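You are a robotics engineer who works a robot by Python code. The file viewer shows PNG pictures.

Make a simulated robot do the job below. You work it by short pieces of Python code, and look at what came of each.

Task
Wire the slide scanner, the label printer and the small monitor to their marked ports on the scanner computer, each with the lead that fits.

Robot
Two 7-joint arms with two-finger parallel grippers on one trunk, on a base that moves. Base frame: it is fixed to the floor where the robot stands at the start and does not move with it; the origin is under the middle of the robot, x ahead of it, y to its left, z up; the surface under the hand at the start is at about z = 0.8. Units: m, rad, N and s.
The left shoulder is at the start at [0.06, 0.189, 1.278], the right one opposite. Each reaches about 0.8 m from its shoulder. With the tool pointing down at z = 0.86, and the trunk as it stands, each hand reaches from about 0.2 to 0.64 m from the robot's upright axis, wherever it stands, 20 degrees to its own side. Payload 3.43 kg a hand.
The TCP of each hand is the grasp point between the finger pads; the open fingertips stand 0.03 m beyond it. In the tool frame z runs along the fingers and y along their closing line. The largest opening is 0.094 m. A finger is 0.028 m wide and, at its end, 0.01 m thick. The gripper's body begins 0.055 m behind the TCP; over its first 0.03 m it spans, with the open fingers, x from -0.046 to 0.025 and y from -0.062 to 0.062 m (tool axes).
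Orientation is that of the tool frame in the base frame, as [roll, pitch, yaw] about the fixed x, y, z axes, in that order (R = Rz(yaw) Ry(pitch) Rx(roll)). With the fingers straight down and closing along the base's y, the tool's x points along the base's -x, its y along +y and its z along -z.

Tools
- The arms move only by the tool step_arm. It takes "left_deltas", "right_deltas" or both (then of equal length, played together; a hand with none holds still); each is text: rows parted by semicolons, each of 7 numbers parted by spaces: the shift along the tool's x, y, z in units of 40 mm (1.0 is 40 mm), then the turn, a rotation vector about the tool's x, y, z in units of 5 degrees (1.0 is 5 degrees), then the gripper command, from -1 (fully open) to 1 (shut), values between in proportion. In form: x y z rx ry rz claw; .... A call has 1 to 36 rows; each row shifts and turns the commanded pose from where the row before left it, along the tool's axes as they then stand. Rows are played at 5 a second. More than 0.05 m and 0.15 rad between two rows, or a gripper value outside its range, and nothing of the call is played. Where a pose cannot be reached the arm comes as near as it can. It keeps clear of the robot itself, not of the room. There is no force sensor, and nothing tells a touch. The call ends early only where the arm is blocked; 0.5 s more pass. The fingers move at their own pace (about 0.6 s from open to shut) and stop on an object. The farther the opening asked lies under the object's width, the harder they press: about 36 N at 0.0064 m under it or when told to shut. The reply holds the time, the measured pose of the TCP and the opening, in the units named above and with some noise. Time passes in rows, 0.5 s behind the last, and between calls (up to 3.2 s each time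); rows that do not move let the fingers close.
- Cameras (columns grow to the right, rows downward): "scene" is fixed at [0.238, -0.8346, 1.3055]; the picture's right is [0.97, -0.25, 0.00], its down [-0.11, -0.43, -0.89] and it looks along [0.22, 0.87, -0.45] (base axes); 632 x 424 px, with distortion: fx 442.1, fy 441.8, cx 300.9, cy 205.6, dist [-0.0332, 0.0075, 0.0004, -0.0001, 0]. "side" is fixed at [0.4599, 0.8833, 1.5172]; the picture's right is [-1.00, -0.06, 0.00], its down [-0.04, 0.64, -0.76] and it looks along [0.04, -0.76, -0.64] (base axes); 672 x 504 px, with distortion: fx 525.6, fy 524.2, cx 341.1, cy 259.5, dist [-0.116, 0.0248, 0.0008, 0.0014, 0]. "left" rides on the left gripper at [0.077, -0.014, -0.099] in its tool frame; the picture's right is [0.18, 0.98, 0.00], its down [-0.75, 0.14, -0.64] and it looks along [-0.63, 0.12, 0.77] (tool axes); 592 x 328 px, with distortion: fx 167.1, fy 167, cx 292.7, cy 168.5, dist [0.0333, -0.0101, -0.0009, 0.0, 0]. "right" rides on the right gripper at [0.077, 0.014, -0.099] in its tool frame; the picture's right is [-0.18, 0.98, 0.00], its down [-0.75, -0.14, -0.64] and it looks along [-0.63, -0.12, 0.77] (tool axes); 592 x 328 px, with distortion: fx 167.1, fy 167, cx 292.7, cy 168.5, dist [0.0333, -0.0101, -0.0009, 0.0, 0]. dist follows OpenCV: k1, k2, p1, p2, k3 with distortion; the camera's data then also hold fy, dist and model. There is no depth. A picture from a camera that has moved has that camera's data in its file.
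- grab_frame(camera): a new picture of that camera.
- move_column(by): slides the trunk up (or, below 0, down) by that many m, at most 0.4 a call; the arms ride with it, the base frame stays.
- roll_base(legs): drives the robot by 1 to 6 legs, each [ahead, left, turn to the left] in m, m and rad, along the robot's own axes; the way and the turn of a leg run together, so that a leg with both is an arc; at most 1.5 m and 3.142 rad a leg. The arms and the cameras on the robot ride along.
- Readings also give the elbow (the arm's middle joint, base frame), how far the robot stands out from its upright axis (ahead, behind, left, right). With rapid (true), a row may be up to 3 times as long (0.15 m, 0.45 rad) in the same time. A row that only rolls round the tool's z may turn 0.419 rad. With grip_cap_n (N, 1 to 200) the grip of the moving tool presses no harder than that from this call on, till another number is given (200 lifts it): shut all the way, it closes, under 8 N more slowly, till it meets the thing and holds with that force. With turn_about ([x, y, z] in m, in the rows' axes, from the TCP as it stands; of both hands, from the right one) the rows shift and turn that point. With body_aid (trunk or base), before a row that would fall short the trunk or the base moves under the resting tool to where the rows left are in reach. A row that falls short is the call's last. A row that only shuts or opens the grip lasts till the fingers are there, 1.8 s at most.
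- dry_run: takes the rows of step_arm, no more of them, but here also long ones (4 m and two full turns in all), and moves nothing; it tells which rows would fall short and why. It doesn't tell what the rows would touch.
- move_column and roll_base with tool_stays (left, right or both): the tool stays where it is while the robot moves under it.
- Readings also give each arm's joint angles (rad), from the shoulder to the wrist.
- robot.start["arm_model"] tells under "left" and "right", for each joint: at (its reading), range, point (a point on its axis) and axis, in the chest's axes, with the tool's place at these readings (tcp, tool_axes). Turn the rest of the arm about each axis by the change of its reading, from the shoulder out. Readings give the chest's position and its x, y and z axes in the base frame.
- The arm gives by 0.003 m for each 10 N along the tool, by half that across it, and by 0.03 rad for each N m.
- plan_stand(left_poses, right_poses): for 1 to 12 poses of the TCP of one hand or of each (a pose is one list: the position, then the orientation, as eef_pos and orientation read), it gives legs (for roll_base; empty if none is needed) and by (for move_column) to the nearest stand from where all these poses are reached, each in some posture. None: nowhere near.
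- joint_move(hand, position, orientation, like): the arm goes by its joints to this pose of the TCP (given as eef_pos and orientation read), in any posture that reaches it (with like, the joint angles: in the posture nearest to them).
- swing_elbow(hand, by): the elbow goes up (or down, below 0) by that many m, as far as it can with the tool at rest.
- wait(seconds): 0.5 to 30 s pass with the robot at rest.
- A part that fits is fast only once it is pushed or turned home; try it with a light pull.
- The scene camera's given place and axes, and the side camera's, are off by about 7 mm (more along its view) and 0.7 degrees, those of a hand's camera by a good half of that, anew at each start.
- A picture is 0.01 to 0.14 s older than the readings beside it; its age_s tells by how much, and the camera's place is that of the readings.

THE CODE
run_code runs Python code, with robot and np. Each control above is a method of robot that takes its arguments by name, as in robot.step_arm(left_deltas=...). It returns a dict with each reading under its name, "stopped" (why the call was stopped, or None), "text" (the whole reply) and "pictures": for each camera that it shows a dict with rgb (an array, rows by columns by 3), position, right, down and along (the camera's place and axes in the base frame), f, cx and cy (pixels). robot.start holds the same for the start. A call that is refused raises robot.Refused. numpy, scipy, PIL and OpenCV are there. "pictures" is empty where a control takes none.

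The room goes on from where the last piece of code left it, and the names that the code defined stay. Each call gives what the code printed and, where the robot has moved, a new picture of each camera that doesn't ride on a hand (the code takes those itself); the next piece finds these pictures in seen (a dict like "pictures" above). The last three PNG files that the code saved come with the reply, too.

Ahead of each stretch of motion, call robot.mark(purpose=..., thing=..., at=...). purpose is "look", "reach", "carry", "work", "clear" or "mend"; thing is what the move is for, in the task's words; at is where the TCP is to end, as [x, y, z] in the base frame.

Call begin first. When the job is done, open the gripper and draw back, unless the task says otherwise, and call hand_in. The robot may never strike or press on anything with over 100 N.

Request:
begin()

```text
The code runs in /workdir/runs/start0.
clock: 0.0
left_eef_pos: [0.4127, 0.0359, 1.1681]
left_orientation: [-3.14, -0.002, -3.141]
left_grip_width: 0.0938
left_joint angles: [-0.41, 0.41, 0.094, 1.871, 0.0, 0.764, 0.41]
left_elbow: [0.217, 0.1209, 1.5441]
right_eef_pos: [0.2861, -0.2992, 1.1145]
right_orientation: [-3.141, 0.0, -3.141]
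right_grip_width: 0.0941
right_joint angles: [0.454, 0.098, 0.386, 2.288, 0.0, 0.37, -0.454]
right_elbow: [0.1679, -0.2409, 1.5608]
trunk travel left (down, up): [-0.85, 0.14]
robot x, y, heading: [0.0027, -0.0011, 0.001]
stands out: [0.465, 0.23, 0.274, 0.361]
chest position: [0.0012, -0.0004, 1.277]
chest axes: [[1.0, 0.0, -0.0011], [0.0, 1.0, 0.0007], [0.0011, -0.0007, 1.0]]
at 0 s; pictures: scene, side
```

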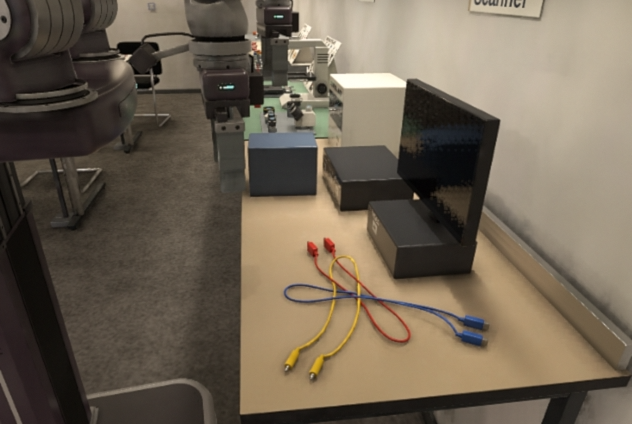

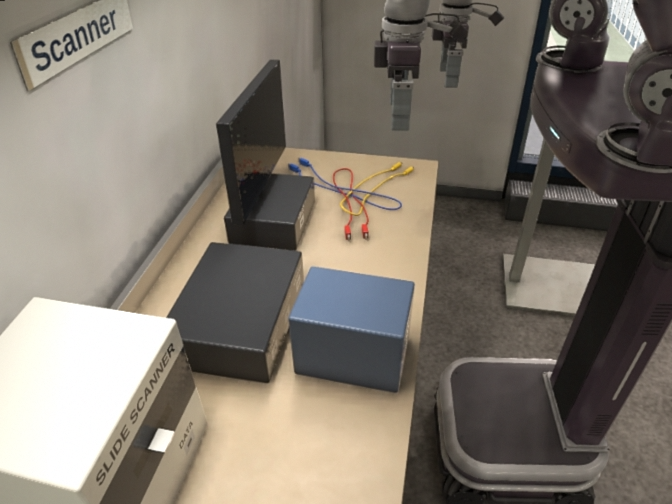

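```python
from PIL import Image
import cv2, json
print(robot.start.keys())
print(robot.start["arm_model"])
P={}
for c in ["scene","side","left","right"]:
    r=robot.grab_frame(camera=c)
    P[c]=r["pictures"][c]
    print(c,{k:v for k,v in P[c].items() if k!='rgb'})
def save(p,name,s=2,crop=None):
    im=Image.fromarray(p['rgb'] if isinstance(p,dict) else p)
    if crop: im=im.crop(crop)
    im=im.resize((int(im.width*s),int(im.height*s)),Image.LANCZOS); im.save(name)
save(P['left'],'l.png',2.5);save(P['right'],'r.png',2.5); save(P['scene'],'s.png',2.5)
```

```text
dict_keys(['stopped', 'text', 'clock', 'left_eef_pos', 'left_orientation', 'left_grip_width', 'left_joint angles', 'left_elbow', 'right_eef_pos', 'right_orientation', 'right_grip_width', 'right_joint angles', 'right_elbow', 'trunk travel left (down, up)', 'robot x, y, heading', 'stands out', 'chest position', 'chest axes', 'pictures', 'arm_model'])
{'left': {'at': [-0.4098, 0.41103, 0.09442, 1.87117, -0.00017, 0.76498, 0.4098], 'range': [[-2.25147, 2.25147], [-0.31416, 2.70526], [-0.45379, 1.65806], [0.03491, 2.56563], [-2.86234, 2.86234], [-2.00713, 0.95993], [-3.00197, 3.00197]], 'point': [[0.0587, 0.1897, -0.0997], [0.0585, 0.1898, 0.0003], [0.1166, 0.1646, 0.146], [0.2148, 0.122, 0.2682], [0.2927, 0.0881, 0.2299], [0.4097, 0.0373, 0.0974], [0.4098, 0.0372, 0.0274]], 'axis': [[-0.0011, 0.0007, 1.0], [0.3984, 0.9172, -0.0002], [0.3984, 0.9172, -0.0002], [0.3984, 0.9172, -0.0002], [-0.636, 0.2764, 0.7205], [0.3984, 0.9172, -0.0002], [-0.0011, 0.0006, 1.0]], 'slides': [False, False, False, False, False, False, False], 'tcp': [0.4099, 0.0371, -0.1076], 'tool_axes': [[-1.0, 0.0, -0.0011], [0.0, 1.0, -0.0006], [0.0011, -0.0006, -1.0]]}, 'right': {'at': [0.45413, 0.09721, 0.38572, 2.28795, -0.00017, 0.37053, -0.45413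], 'range': [[-2.25147, 2.25147], [-0.31416, 2.70526], [-0.45379, 1.65806], [0.03491, 2.56563], [-2.86234, 2.86234], [-2.00713, 0.95993], [-3.00197, 3.00197]], 'point': [[0.0587, -0.188, -0.0994], [0.0585, -0.1879, 0.0006], [0.0722, -0.1945, 0.1586], [0.1659, -0.2403, 0.2833], [0.2232, -0.2682, 0.2153], [0.2833, -0.2976, 0.0439], [0.2834, -0.2977, -0.0261]], 'axis': [[0.0011, -0.0007, -1.0], [0.4387, 0.8986, -0.0002], [0.4387, 0.8986, -0.0002], [0.4387, 0.8986, -0.0002], [0.3266, -0.1596, -0.9316], [0.4386, 0.8987, -0.0002], [0.0012, -0.0008, -1.0]], 'slides': [False, False, False, False, False, False, False], 'tcp': [0.2835, -0.2978, -0.1611], 'tool_axes': [[-1.0, -0.0001, -0.0012], [-0.0001, 1.0, -0.0008], [0.0012, -0.0008, -1.0]]}}
scene {'position': array([ 0.238 , -0.8346,  1.3055]), 'right': array([ 0.9682, -0.2501,  0.    ]), 'down': array([-0.1121, -0.4339, -0.8939]), 'along': array([ 0.2236,  0.8655, -0.4482]), 'f': 442.1, 'cx': 300.9, 'cy': 205.6, 'fy': 441.8, 'dist': array([-0.0332,  0.0075,  0.0004, -0.0001,  0.    ]), 'model': 'radial', 'age_s': 0.11}
side {'position': array([0.4599, 0.8833, 1.5172]), 'right': array([-0.9985, -0.0553,  0.    ]), 'down': array([-0.0356,  0.6435, -0.7647]), 'along': array([ 0.0423, -0.7635, -0.6444]), 'f': 525.6, 'cx': 341.1, 'cy': 259.5, 'fy': 524.2, 'dist': array([-0.116 ,  0.0248,  0.0008,  0.0014,  0.    ]), 'model': 'radial', 'age_s': 0.103}
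left {'position': array([0.3356, 0.021 , 1.2686]), 'right': array([-1.832e-01,  9.831e-01,  5.000e-04]), 'down': array([0.7555, 0.1404, 0.6399]), 'along': array([ 0.629 ,  0.1175, -0.7685]), 'f': 167.1, 'cx': 292.7, 'cy': 168.5, 'fy': 167.0, 'dist': array([ 0.0333, -0.0101, -0.0009,  0.    ,  0.    ]), 'model': 'radial', 'age_s': 0.122}
right {'position': array([ 0.2088, -0.2852,  1.2142]), 'right': array([ 0.1829,  0.9831, -0.0014]), 'down': array([ 0.7542, -0.1395,  0.6416]), 'along': array([ 0.6306, -0.1184, -0.7671]), 'f': 167.1, 'cx': 292.7, 'cy': 168.5, 'fy': 167.0, 'dist': array([ 0.0333, -0.0101, -0.0009,  0.    ,  0.    ]), 'model': 'radial', 'age_s': 0.11}
at 0 s; pictures: l.png, r.png, s.png
```

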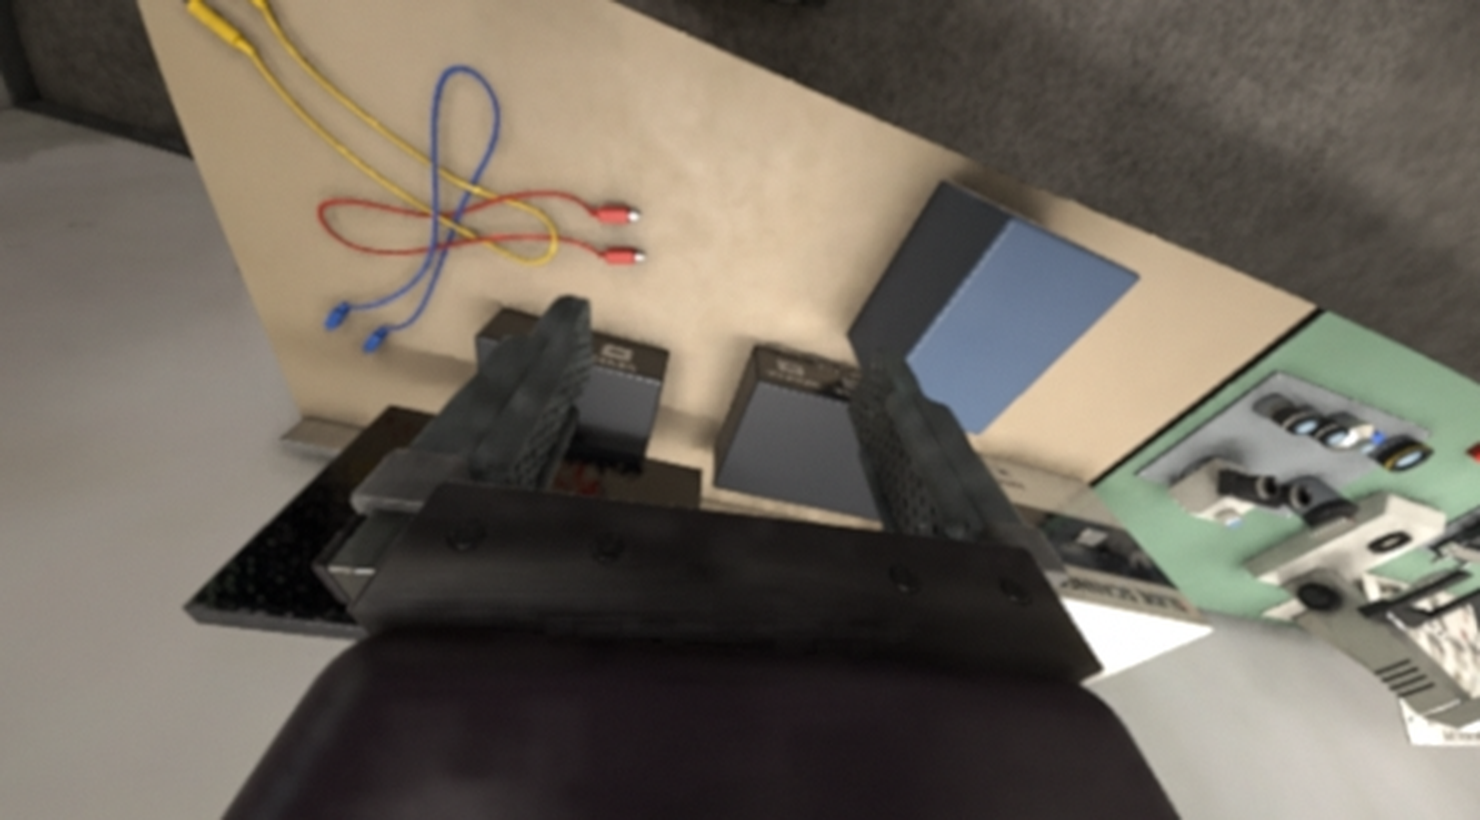

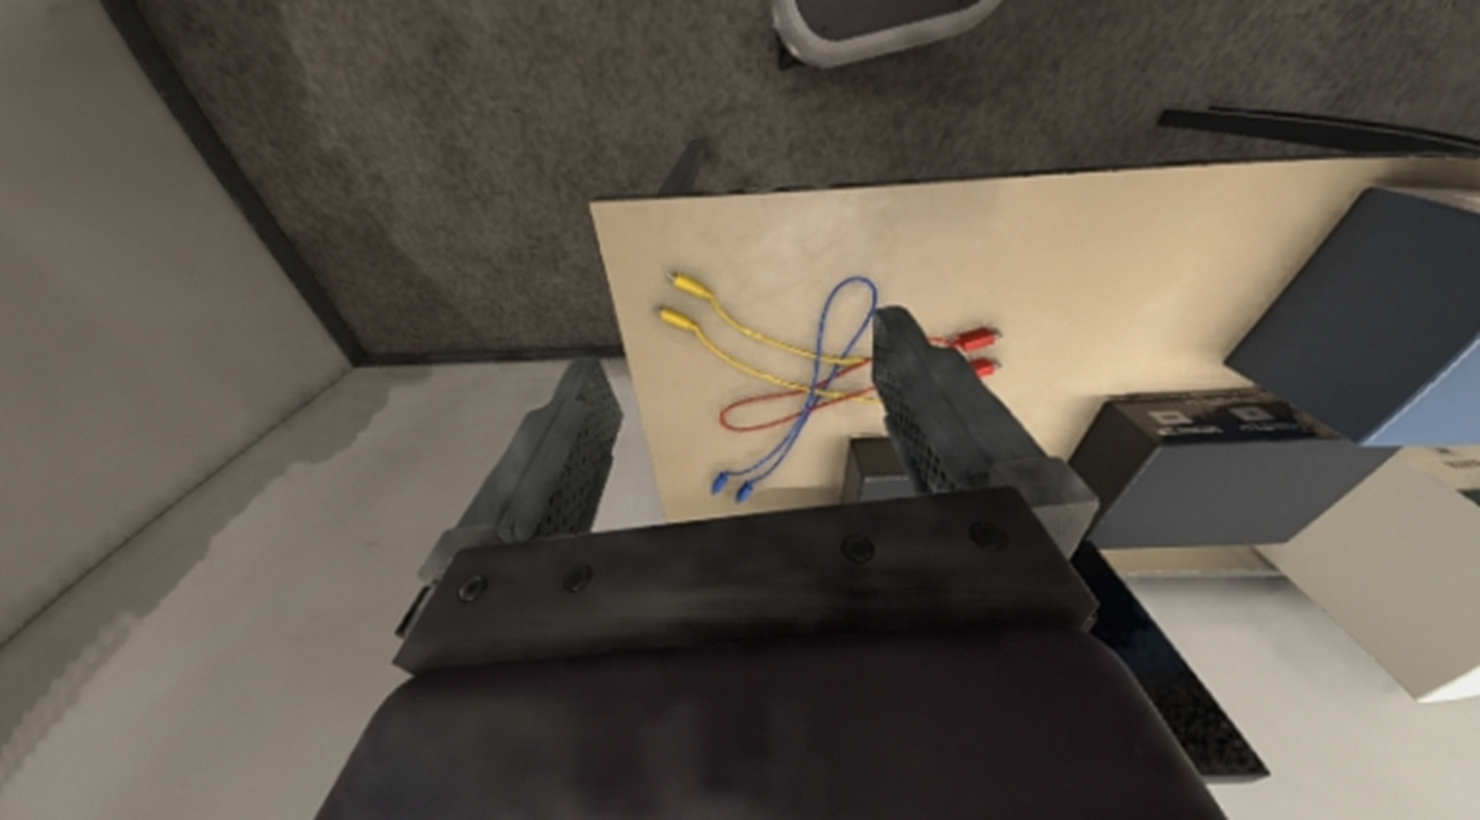

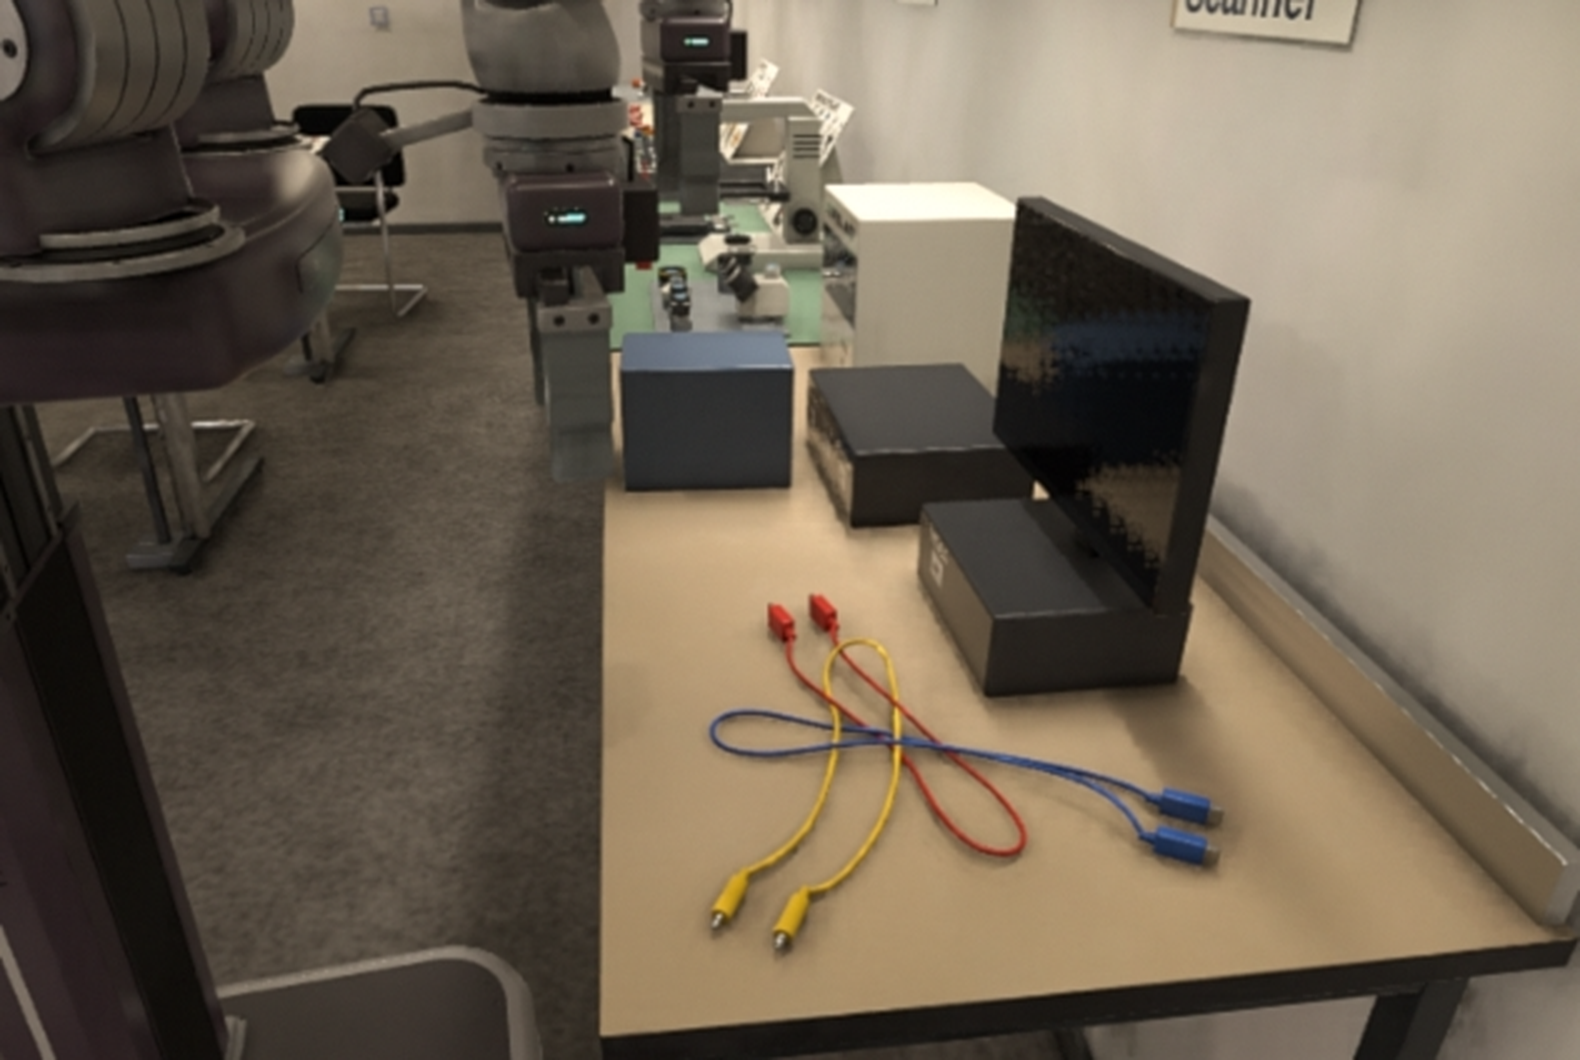

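```python
def avg(c,n=8):
    ims=[];p=None
    for i in range(n):
        p=robot.grab_frame(camera=c)["pictures"][c]; ims.append(p['rgb'].astype(float))
    p=dict(p); p['rgb']=np.clip(np.mean(ims,0),0,255).astype(np.uint8); return p
def K(p): return np.array([[p['f'],0,p['cx']],[0,p['fy'],p['cy']],[0,0,1.]])
def Rc(p): return np.array([p['right'],p['down'],p['along']])
def ray(p,uv):
    x=cv2.undistortPointsIter(np.array([[uv]],float),K(p),np.array(p['dist']),None,None,(3,100,1e-9))[0,0]
    d=Rc(p).T@np.array([x[0],x[1],1]); return d/np.linalg.norm(d)
def onz(p,uv,z):
    d=ray(p,uv); o=np.array(p['position']); return o+d*(z-o[2])/d[2]
def onplane(p,uv,p0,n):
    d=ray(p,uv); o=np.array(p['position']); return o+d*np.dot(np.array(p0)-o,n)/np.dot(d,n)
def proj(p,X):
    X=np.atleast_2d(np.array(X,float)); c=(X-p['position'])@Rc(p).T
    return cv2.projectPoints(c,np.zeros(3),np.zeros(3),K(p),np.array(p['dist']))[0][:,0].squeeze()
def tri(*obs):
    A=np.zeros((3,3));b=np.zeros(3)
    for p,uv in obs:
        d=ray(p,uv);M=np.eye(3)-np.outer(d,d);A+=M;b+=M@p['position']
    X=np.linalg.solve(A,b)
    return X,[np.round(proj(p,X)-np.array(uv),1) for p,uv in obs]
from PIL import ImageDraw
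def zoom(p,box,name,s=6,step=10,gamma=1.0,pts=None,grid=True):
    a=p['rgb'] if isinstance(p,dict) else p
    a=(255*(a/255.)**gamma).astype(np.uint8)
    x0,y0,x1,y1=box
    im=Image.fromarray(a).crop(box).resize(((x1-x0)*s,(y1-y0)*s),Image.BICUBIC)
    d=ImageDraw.Draw(im)
    if grid:
      for x in range(-(-x0//step)*step,x1,step):
        X=(x-x0+.5)*s; d.line([X,0,X,8],fill=(0,255,255)); d.text((X+2,8),str(x),fill=(0,255,255))
        for y in range(-(-y0//step)*step,y1,step):
            Y=(y-y0+.5)*s; d.point([(X,Y),(X+1,Y),(X,Y+1),(X+1,Y+1)],fill=(0,255,255))
      for y in range(-(-y0//step)*step,y1,step):
        Y=(y-y0+.5)*s; d.line([0,Y,8,Y],fill=(0,255,255)); d.text((10,Y-5),str(y),fill=(0,255,255))
    if pts is not None:
        for u,v in np.atleast_2d(pts):
            X=(u-x0+.5)*s;Y=(v-y0+.5)*s; d.line([X-5,Y,X+5,Y],fill=(255,0,255)); d.line([X,Y-5,X,Y+5],fill=(255,0,255))
    im.save(name)
for c in P: P[c]=avg(c)
P0=dict(P)
zoom(P['side'],(200,130,440,400),'a.png',5,20,0.7)
zoom(P['side'],(60,300,300,504),'b.png',5,20,0.8)
zoom(P['scene'],(240,120,520,400),'c.png',5,20,0.7)
```

```text
at 0 s; pictures: a.png, b.png, c.png
```

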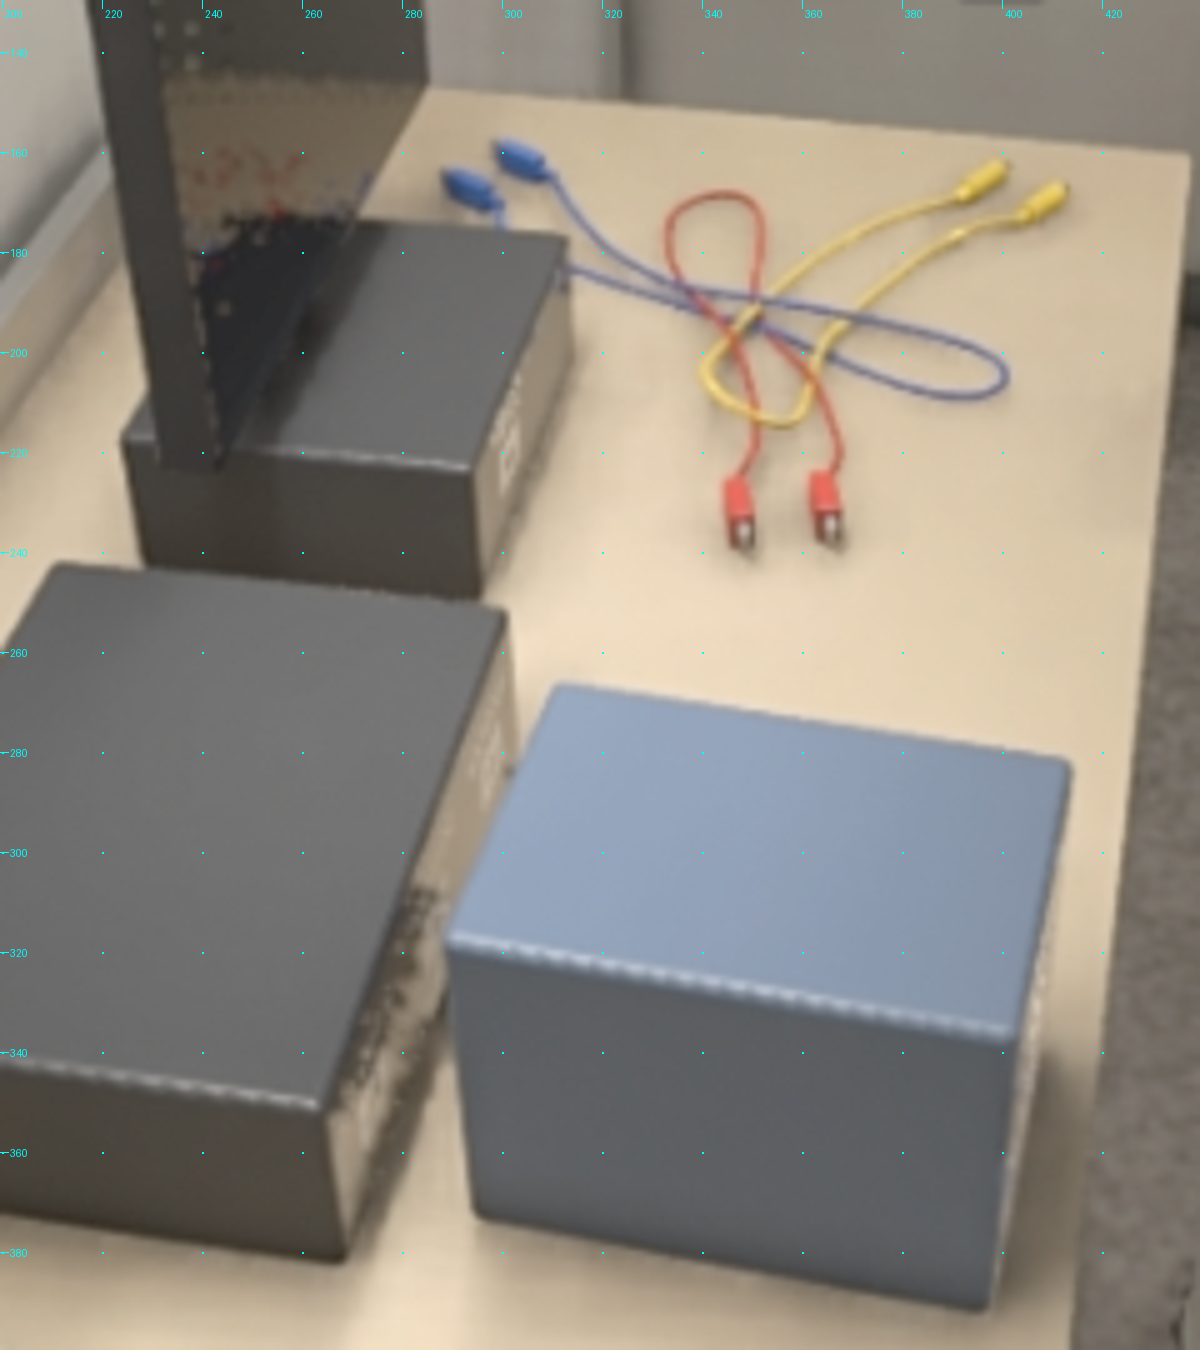

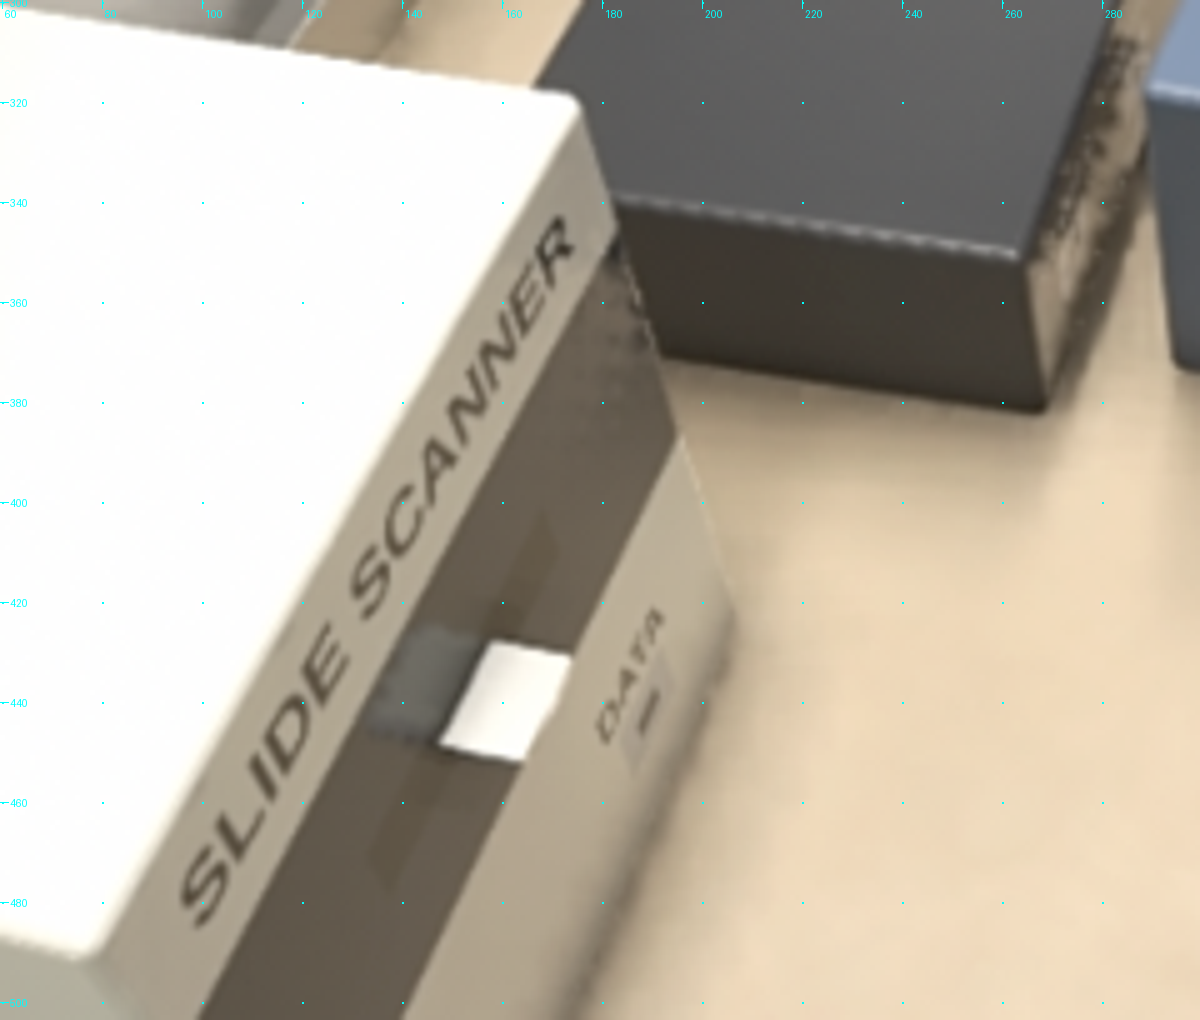

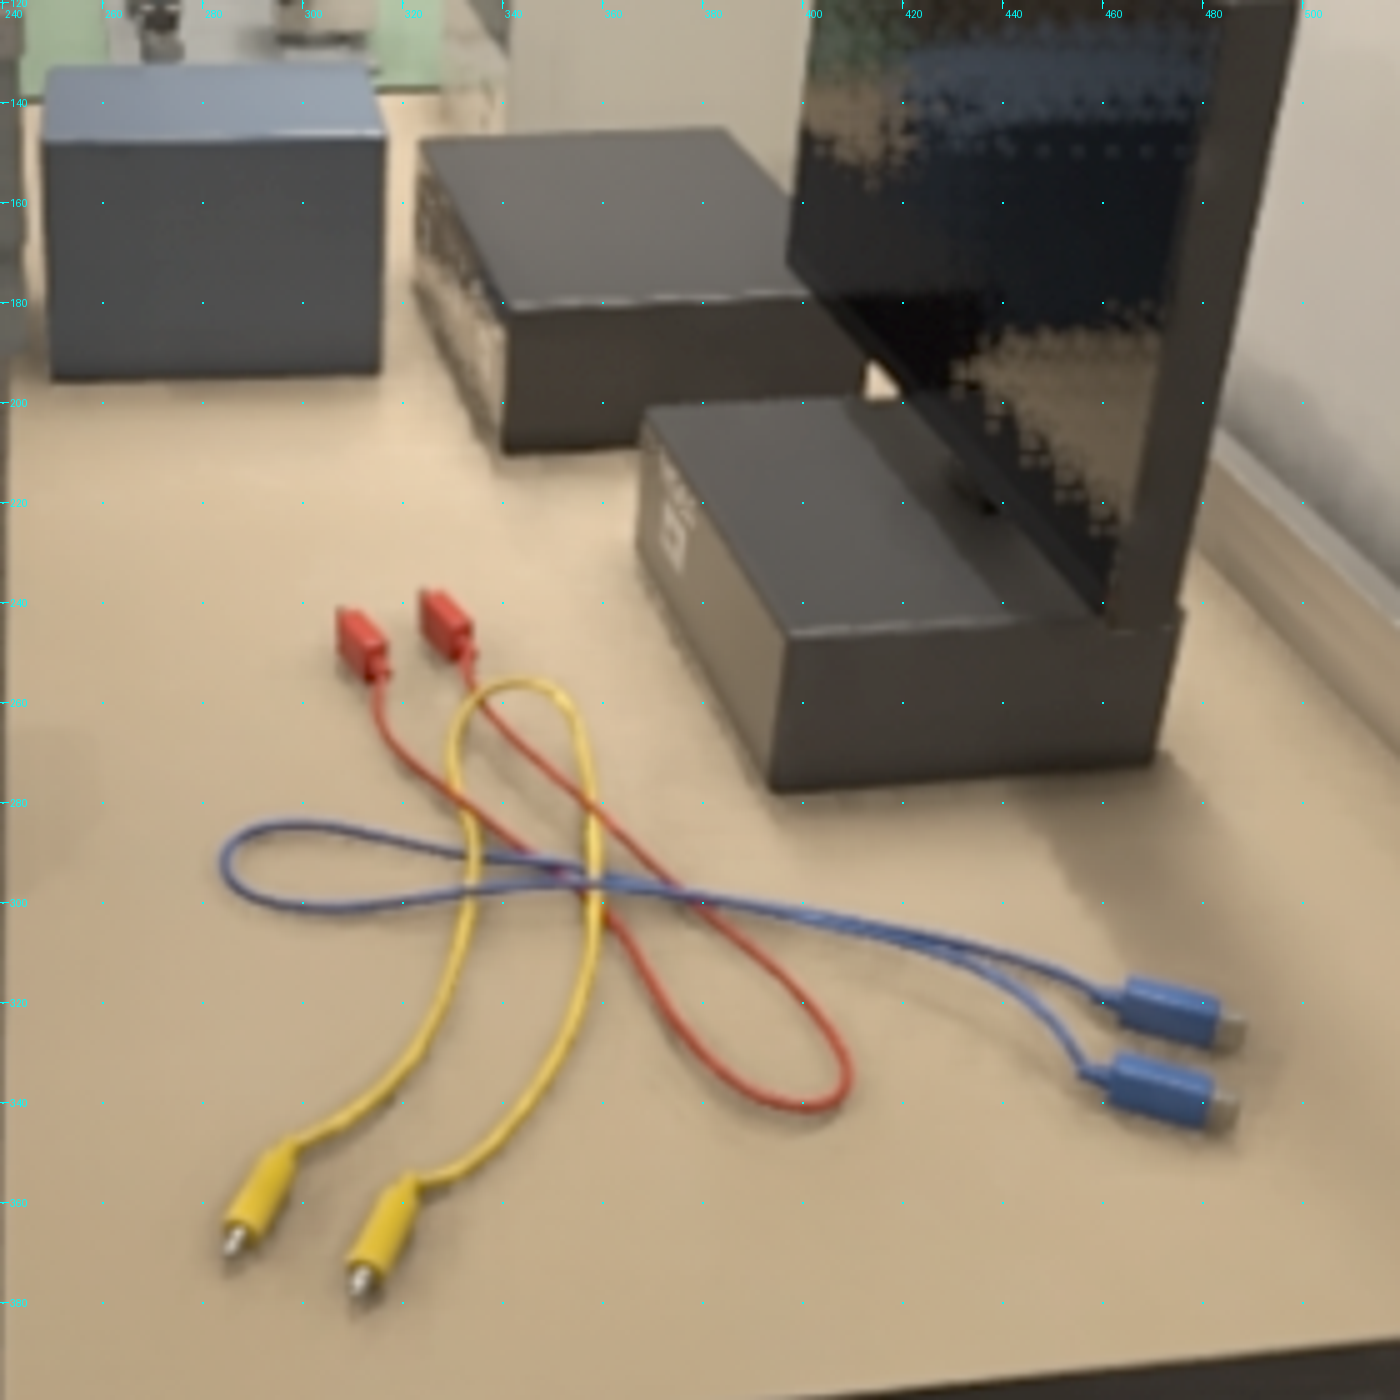

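```python
np.set_printoptions(precision=4,suppress=True,linewidth=150)
S,D=P['scene'],P['side']
def s_(x,y): return (240+x/5-.5,120+y/5-.5)
def d_(x,y): return (200+x/5-.5,130+y/5-.5)
pairs={
'prn top -y,-x':(s_(43,138),d_(1071,762)),
'prn top -y,+x':(s_(386,133),d_(555,684)),
'prn top +y,-x':(s_(48,68),d_(1012,1035)),
'prn top +y,+x':(s_(365,65),d_(447,937)),
'pc top -y,-x':(s_(508,305),d_(506,609)),
'pc top +y,-x':(s_(420,143),d_(322,1105)),
'mon top -y,-x':(s_(789,634),d_(568,237)),
'mon top +y,-x':(s_(645,408),d_(472,467)),
'mon bot +y,-x':(s_(638,545),d_(482,599)),
'red1':(s_(360,640),d_(826,505)),
'red2':(s_(446,622),d_(738,511)),
'blue1':(s_(1170,1012),d_(468,189)),
'blue2':(s_(1160,1090),d_(521,161)),
'yel1':(s_(258,1195),d_(1043,203)),
'yel2':(s_(383,1232),d_(985,180)),
'table corner':((240,414),d_(1190,155)),
}
for k,(a,b) in pairs.items():
    X,e=tri((S,a),(D,b)); print(k,X,e)
def b_(x,y): return (60+x/5-.5,300+y/5-.5)
print('scanner bottom',onz(D,b_(735,625),0.8),onz(D,b_(560,1010),0.8))
print('pc bottom',onz(D,d_(345,1260),0.8),onz(S,s_(503,453),0.8))
print('prn bottom',onz(D,d_(988,1310),0.8),onz(D,d_(475,1218),0.8),onz(S,s_(50,381),0.8),onz(S,s_(380,373),0.8))
zoom(P['right'],(400,60,592,250),'a.png',7,20,0.7)
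zoom(P['left'],(180,60,480,250),'b.png',5,20,0.7)
```

```text
prn top -y,-x [0.3762 0.2418 0.9331] [array([-0.1,  0. ]), array([-0.2, -0. ])]
prn top -y,+x [0.5497 0.2099 0.9313] [array([-0.1,  0.1]), array([-0.2, -0.1])]
prn top +y,-x [0.398  0.3619 0.9323] [array([0.4, 0. ]), array([0.7, 0.1])]
prn top +y,+x [0.5718 0.3289 0.9301] [array([-0.2,  0.1]), array([-0.5, -0.2])]
pc top -y,-x [0.5815 0.103  0.8759] [array([-0.1,  0.1]), array([-0.1, -0.1])]
pc top +y,-x [0.6126 0.3506 0.8729] [array([-0.1,  0.1]), array([-0.3, -0.1])]
mon top -y,-x [ 0.5885 -0.1946  0.8641] [array([-1.1,  0.5]), array([-0.8, -0.5])]
mon top +y,-x [ 0.6096 -0.0031  0.8661] [array([-0.5,  0.3]), array([-0.6, -0.3])]
mon bot +y,-x [ 0.6102 -0.0035  0.7946] [array([-0.9,  0.4]), array([-0.9, -0.5])]
red1 [ 0.4596 -0.0656  0.8046] [array([-0.2,  0.1]), array([-0.2, -0.1])]
red2 [ 0.4993 -0.06    0.804 ] [array([-0.3,  0.1]), array([-0.3, -0.1])]
blue1 [ 0.6607 -0.352   0.7977] [array([-1.4,  0.7]), array([-0.8, -0.6])]
blue2 [ 0.6356 -0.3837  0.7978] [array([-1.6,  0.7]), array([-0.9, -0.6])]
yel1 [ 0.3479 -0.3521  0.7973] [array([ 0.4, -0.1]), array([ 0.2, -0. ])]
yel2 [ 0.3794 -0.3755  0.7971] [array([-0.4,  0.1]), array([-0.2, -0.1])]
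table corner [ 0.2608 -0.4244  0.7894] [array([ 1.1, -0.1]), array([ 0.5, -0. ])]
scanner bottom [0.6952 0.4459 0.8   ] [0.7156 0.5735 0.8   ]
pc bottom [0.6106 0.3568 0.8   ] [0.5788 0.0927 0.8   ]
prn bottom [0.3967 0.3648 0.8   ] [0.5693 0.3366 0.8   ] [0.372  0.2331 0.8   ] [0.5455 0.1986 0.8   ]
at 0 s; pictures: a.png, b.png
```

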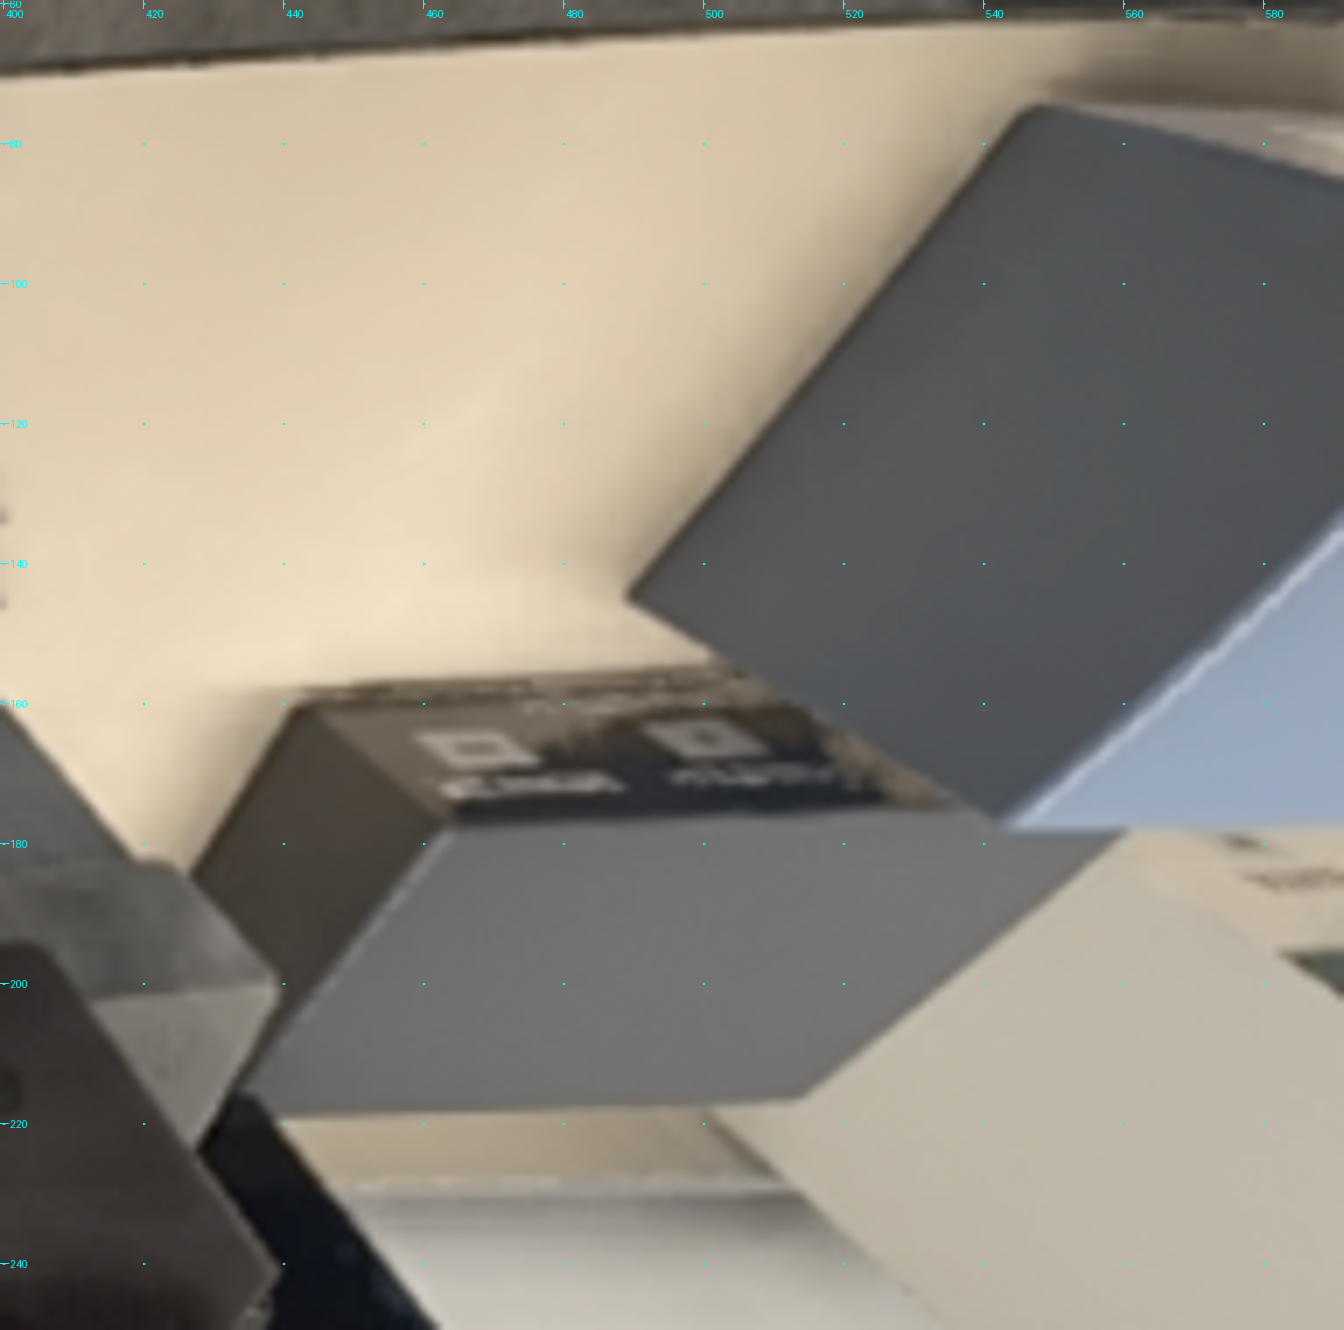

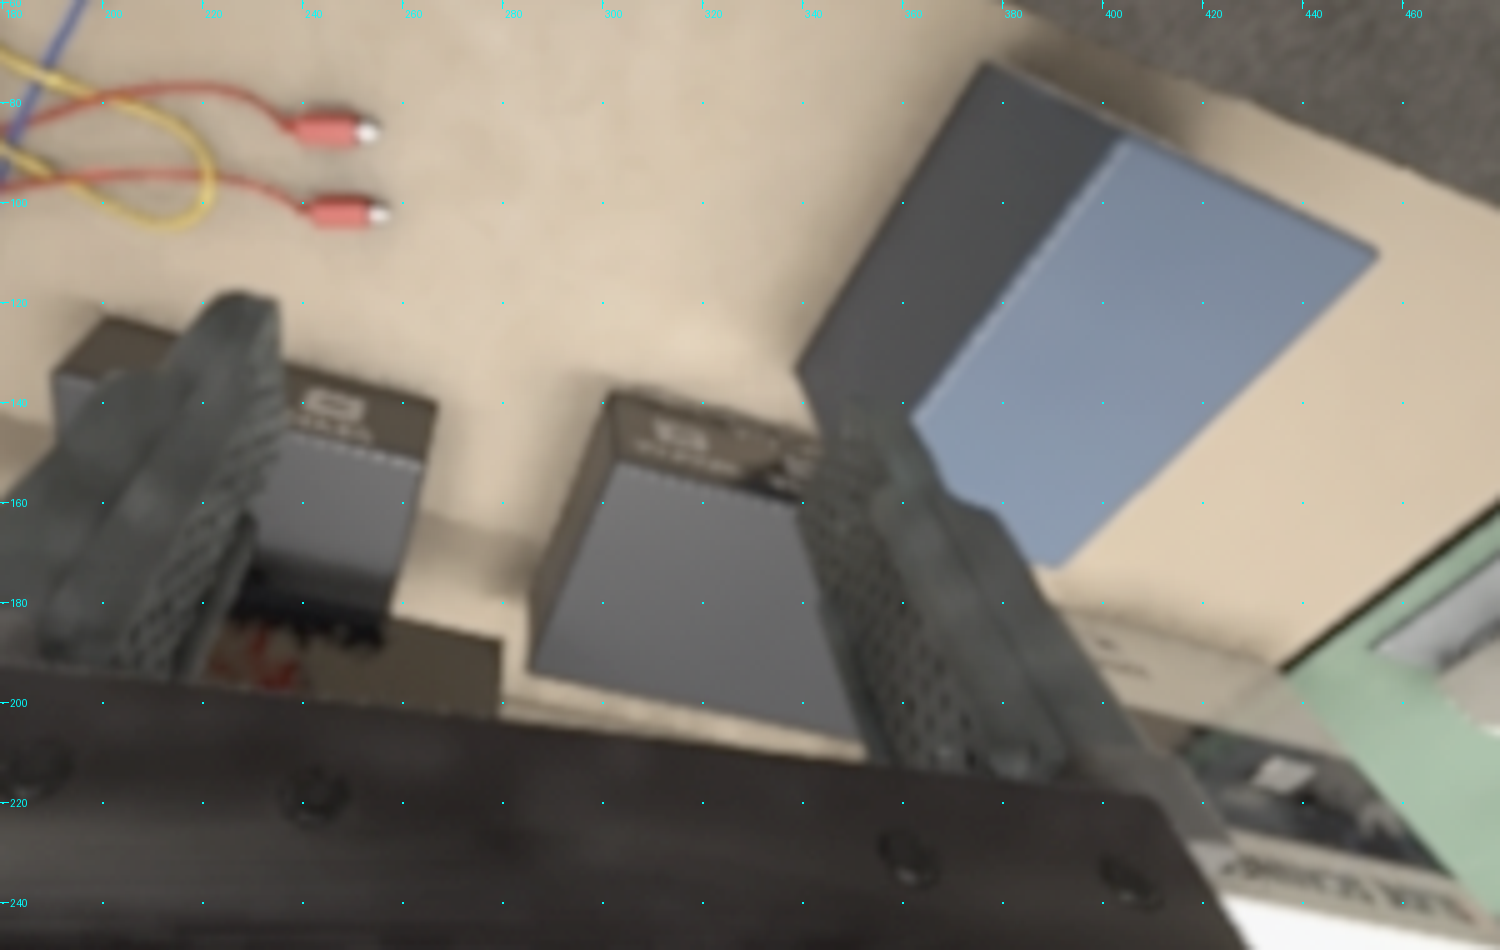

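```python
def rect(p,o,ex,ey,w,h,res=0.0005):
    # o: top-left 3D, ex right, ey down
    nx,ny=int(w/res),int(h/res)
    g=np.array(o)[None,None]+np.arange(nx)[None,:,None]*res*np.array(ex)+np.arange(ny)[:,None,None]*res*np.array(ey)
    X=g.reshape(-1,3); c=(X-p['position'])@Rc(p).T
    z=np.maximum(c[:,2],1e-3); x=c[:,0]/z;y=c[:,1]/z;r2=x*x+y*y;k1,k2,p1,p2,k3=p['dist']
    f=1+k1*r2+k2*r2*r2
    u=p['f']*(x*f+2*p1*x*y+p2*(r2+2*x*x))+p['cx']; v=p['fy']*(y*f+p1*(r2+2*y*y)+2*p2*x*y)+p['cy']
    bad=(c[:,2]<0.005)|(r2>5.5); u[bad]=-50
    return cv2.remap(p['rgb'],u.reshape(ny,nx).astype(np.float32),v.reshape(ny,nx).astype(np.float32),cv2.INTER_CUBIC)
def gam(a,g=0.6): return (255*(a/255.)**g).astype(np.uint8)
def unit(v): v=np.array(v,float); return v/np.linalg.norm(v)
a=np.array([0.6126,0.3506,0.885]);b=np.array([0.5815,0.103,0.885]);ex=unit(b-a)
ims=[rect(P[c],a-0.02*ex,ex,[0,0,-1],0.29,0.1,0.0004) for c in ['scene','side','left','right']]
Image.fromarray(gam(np.vstack(ims))).save('a.png')
a=np.array([0.398,0.3619,0.94]);b=np.array([0.3762,0.2418,0.94]);ex=unit(b-a)
ims=[rect(P[c],a-0.02*ex,ex,[0,0,-1],0.16,0.16,0.0004) for c in ['side','right']]
Image.fromarray(gam(np.hstack(ims),0.9)).save('b.png')
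def cr(p,box,s):
    return np.array(Image.fromarray(p['rgb']).crop(box).resize(((box[2]-box[0])*s,(box[3]-box[1])*s),Image.BICUBIC))
row1=np.hstack([cr(S,(298,228,348,268),10),cr(S,(448,308,498,348),10),cr(S,(278,343,328,383),10)])
row2=np.hstack([cr(D,(332,212,382,252),10),cr(D,(275,145,325,185),10),cr(D,(375,148,425,188),10)])
row3=np.hstack([cr(P['right'],(365,120,415,160),10),cr(P['right'],(270,175,320,215),10),cr(P['right'],(250,100,300,140),10)])
Image.fromarray(gam(np.vstack([row1,row2,row3]),0.8)).save('c.png')
```

```text
at 0 s; pictures: a.png, b.png, c.png
```

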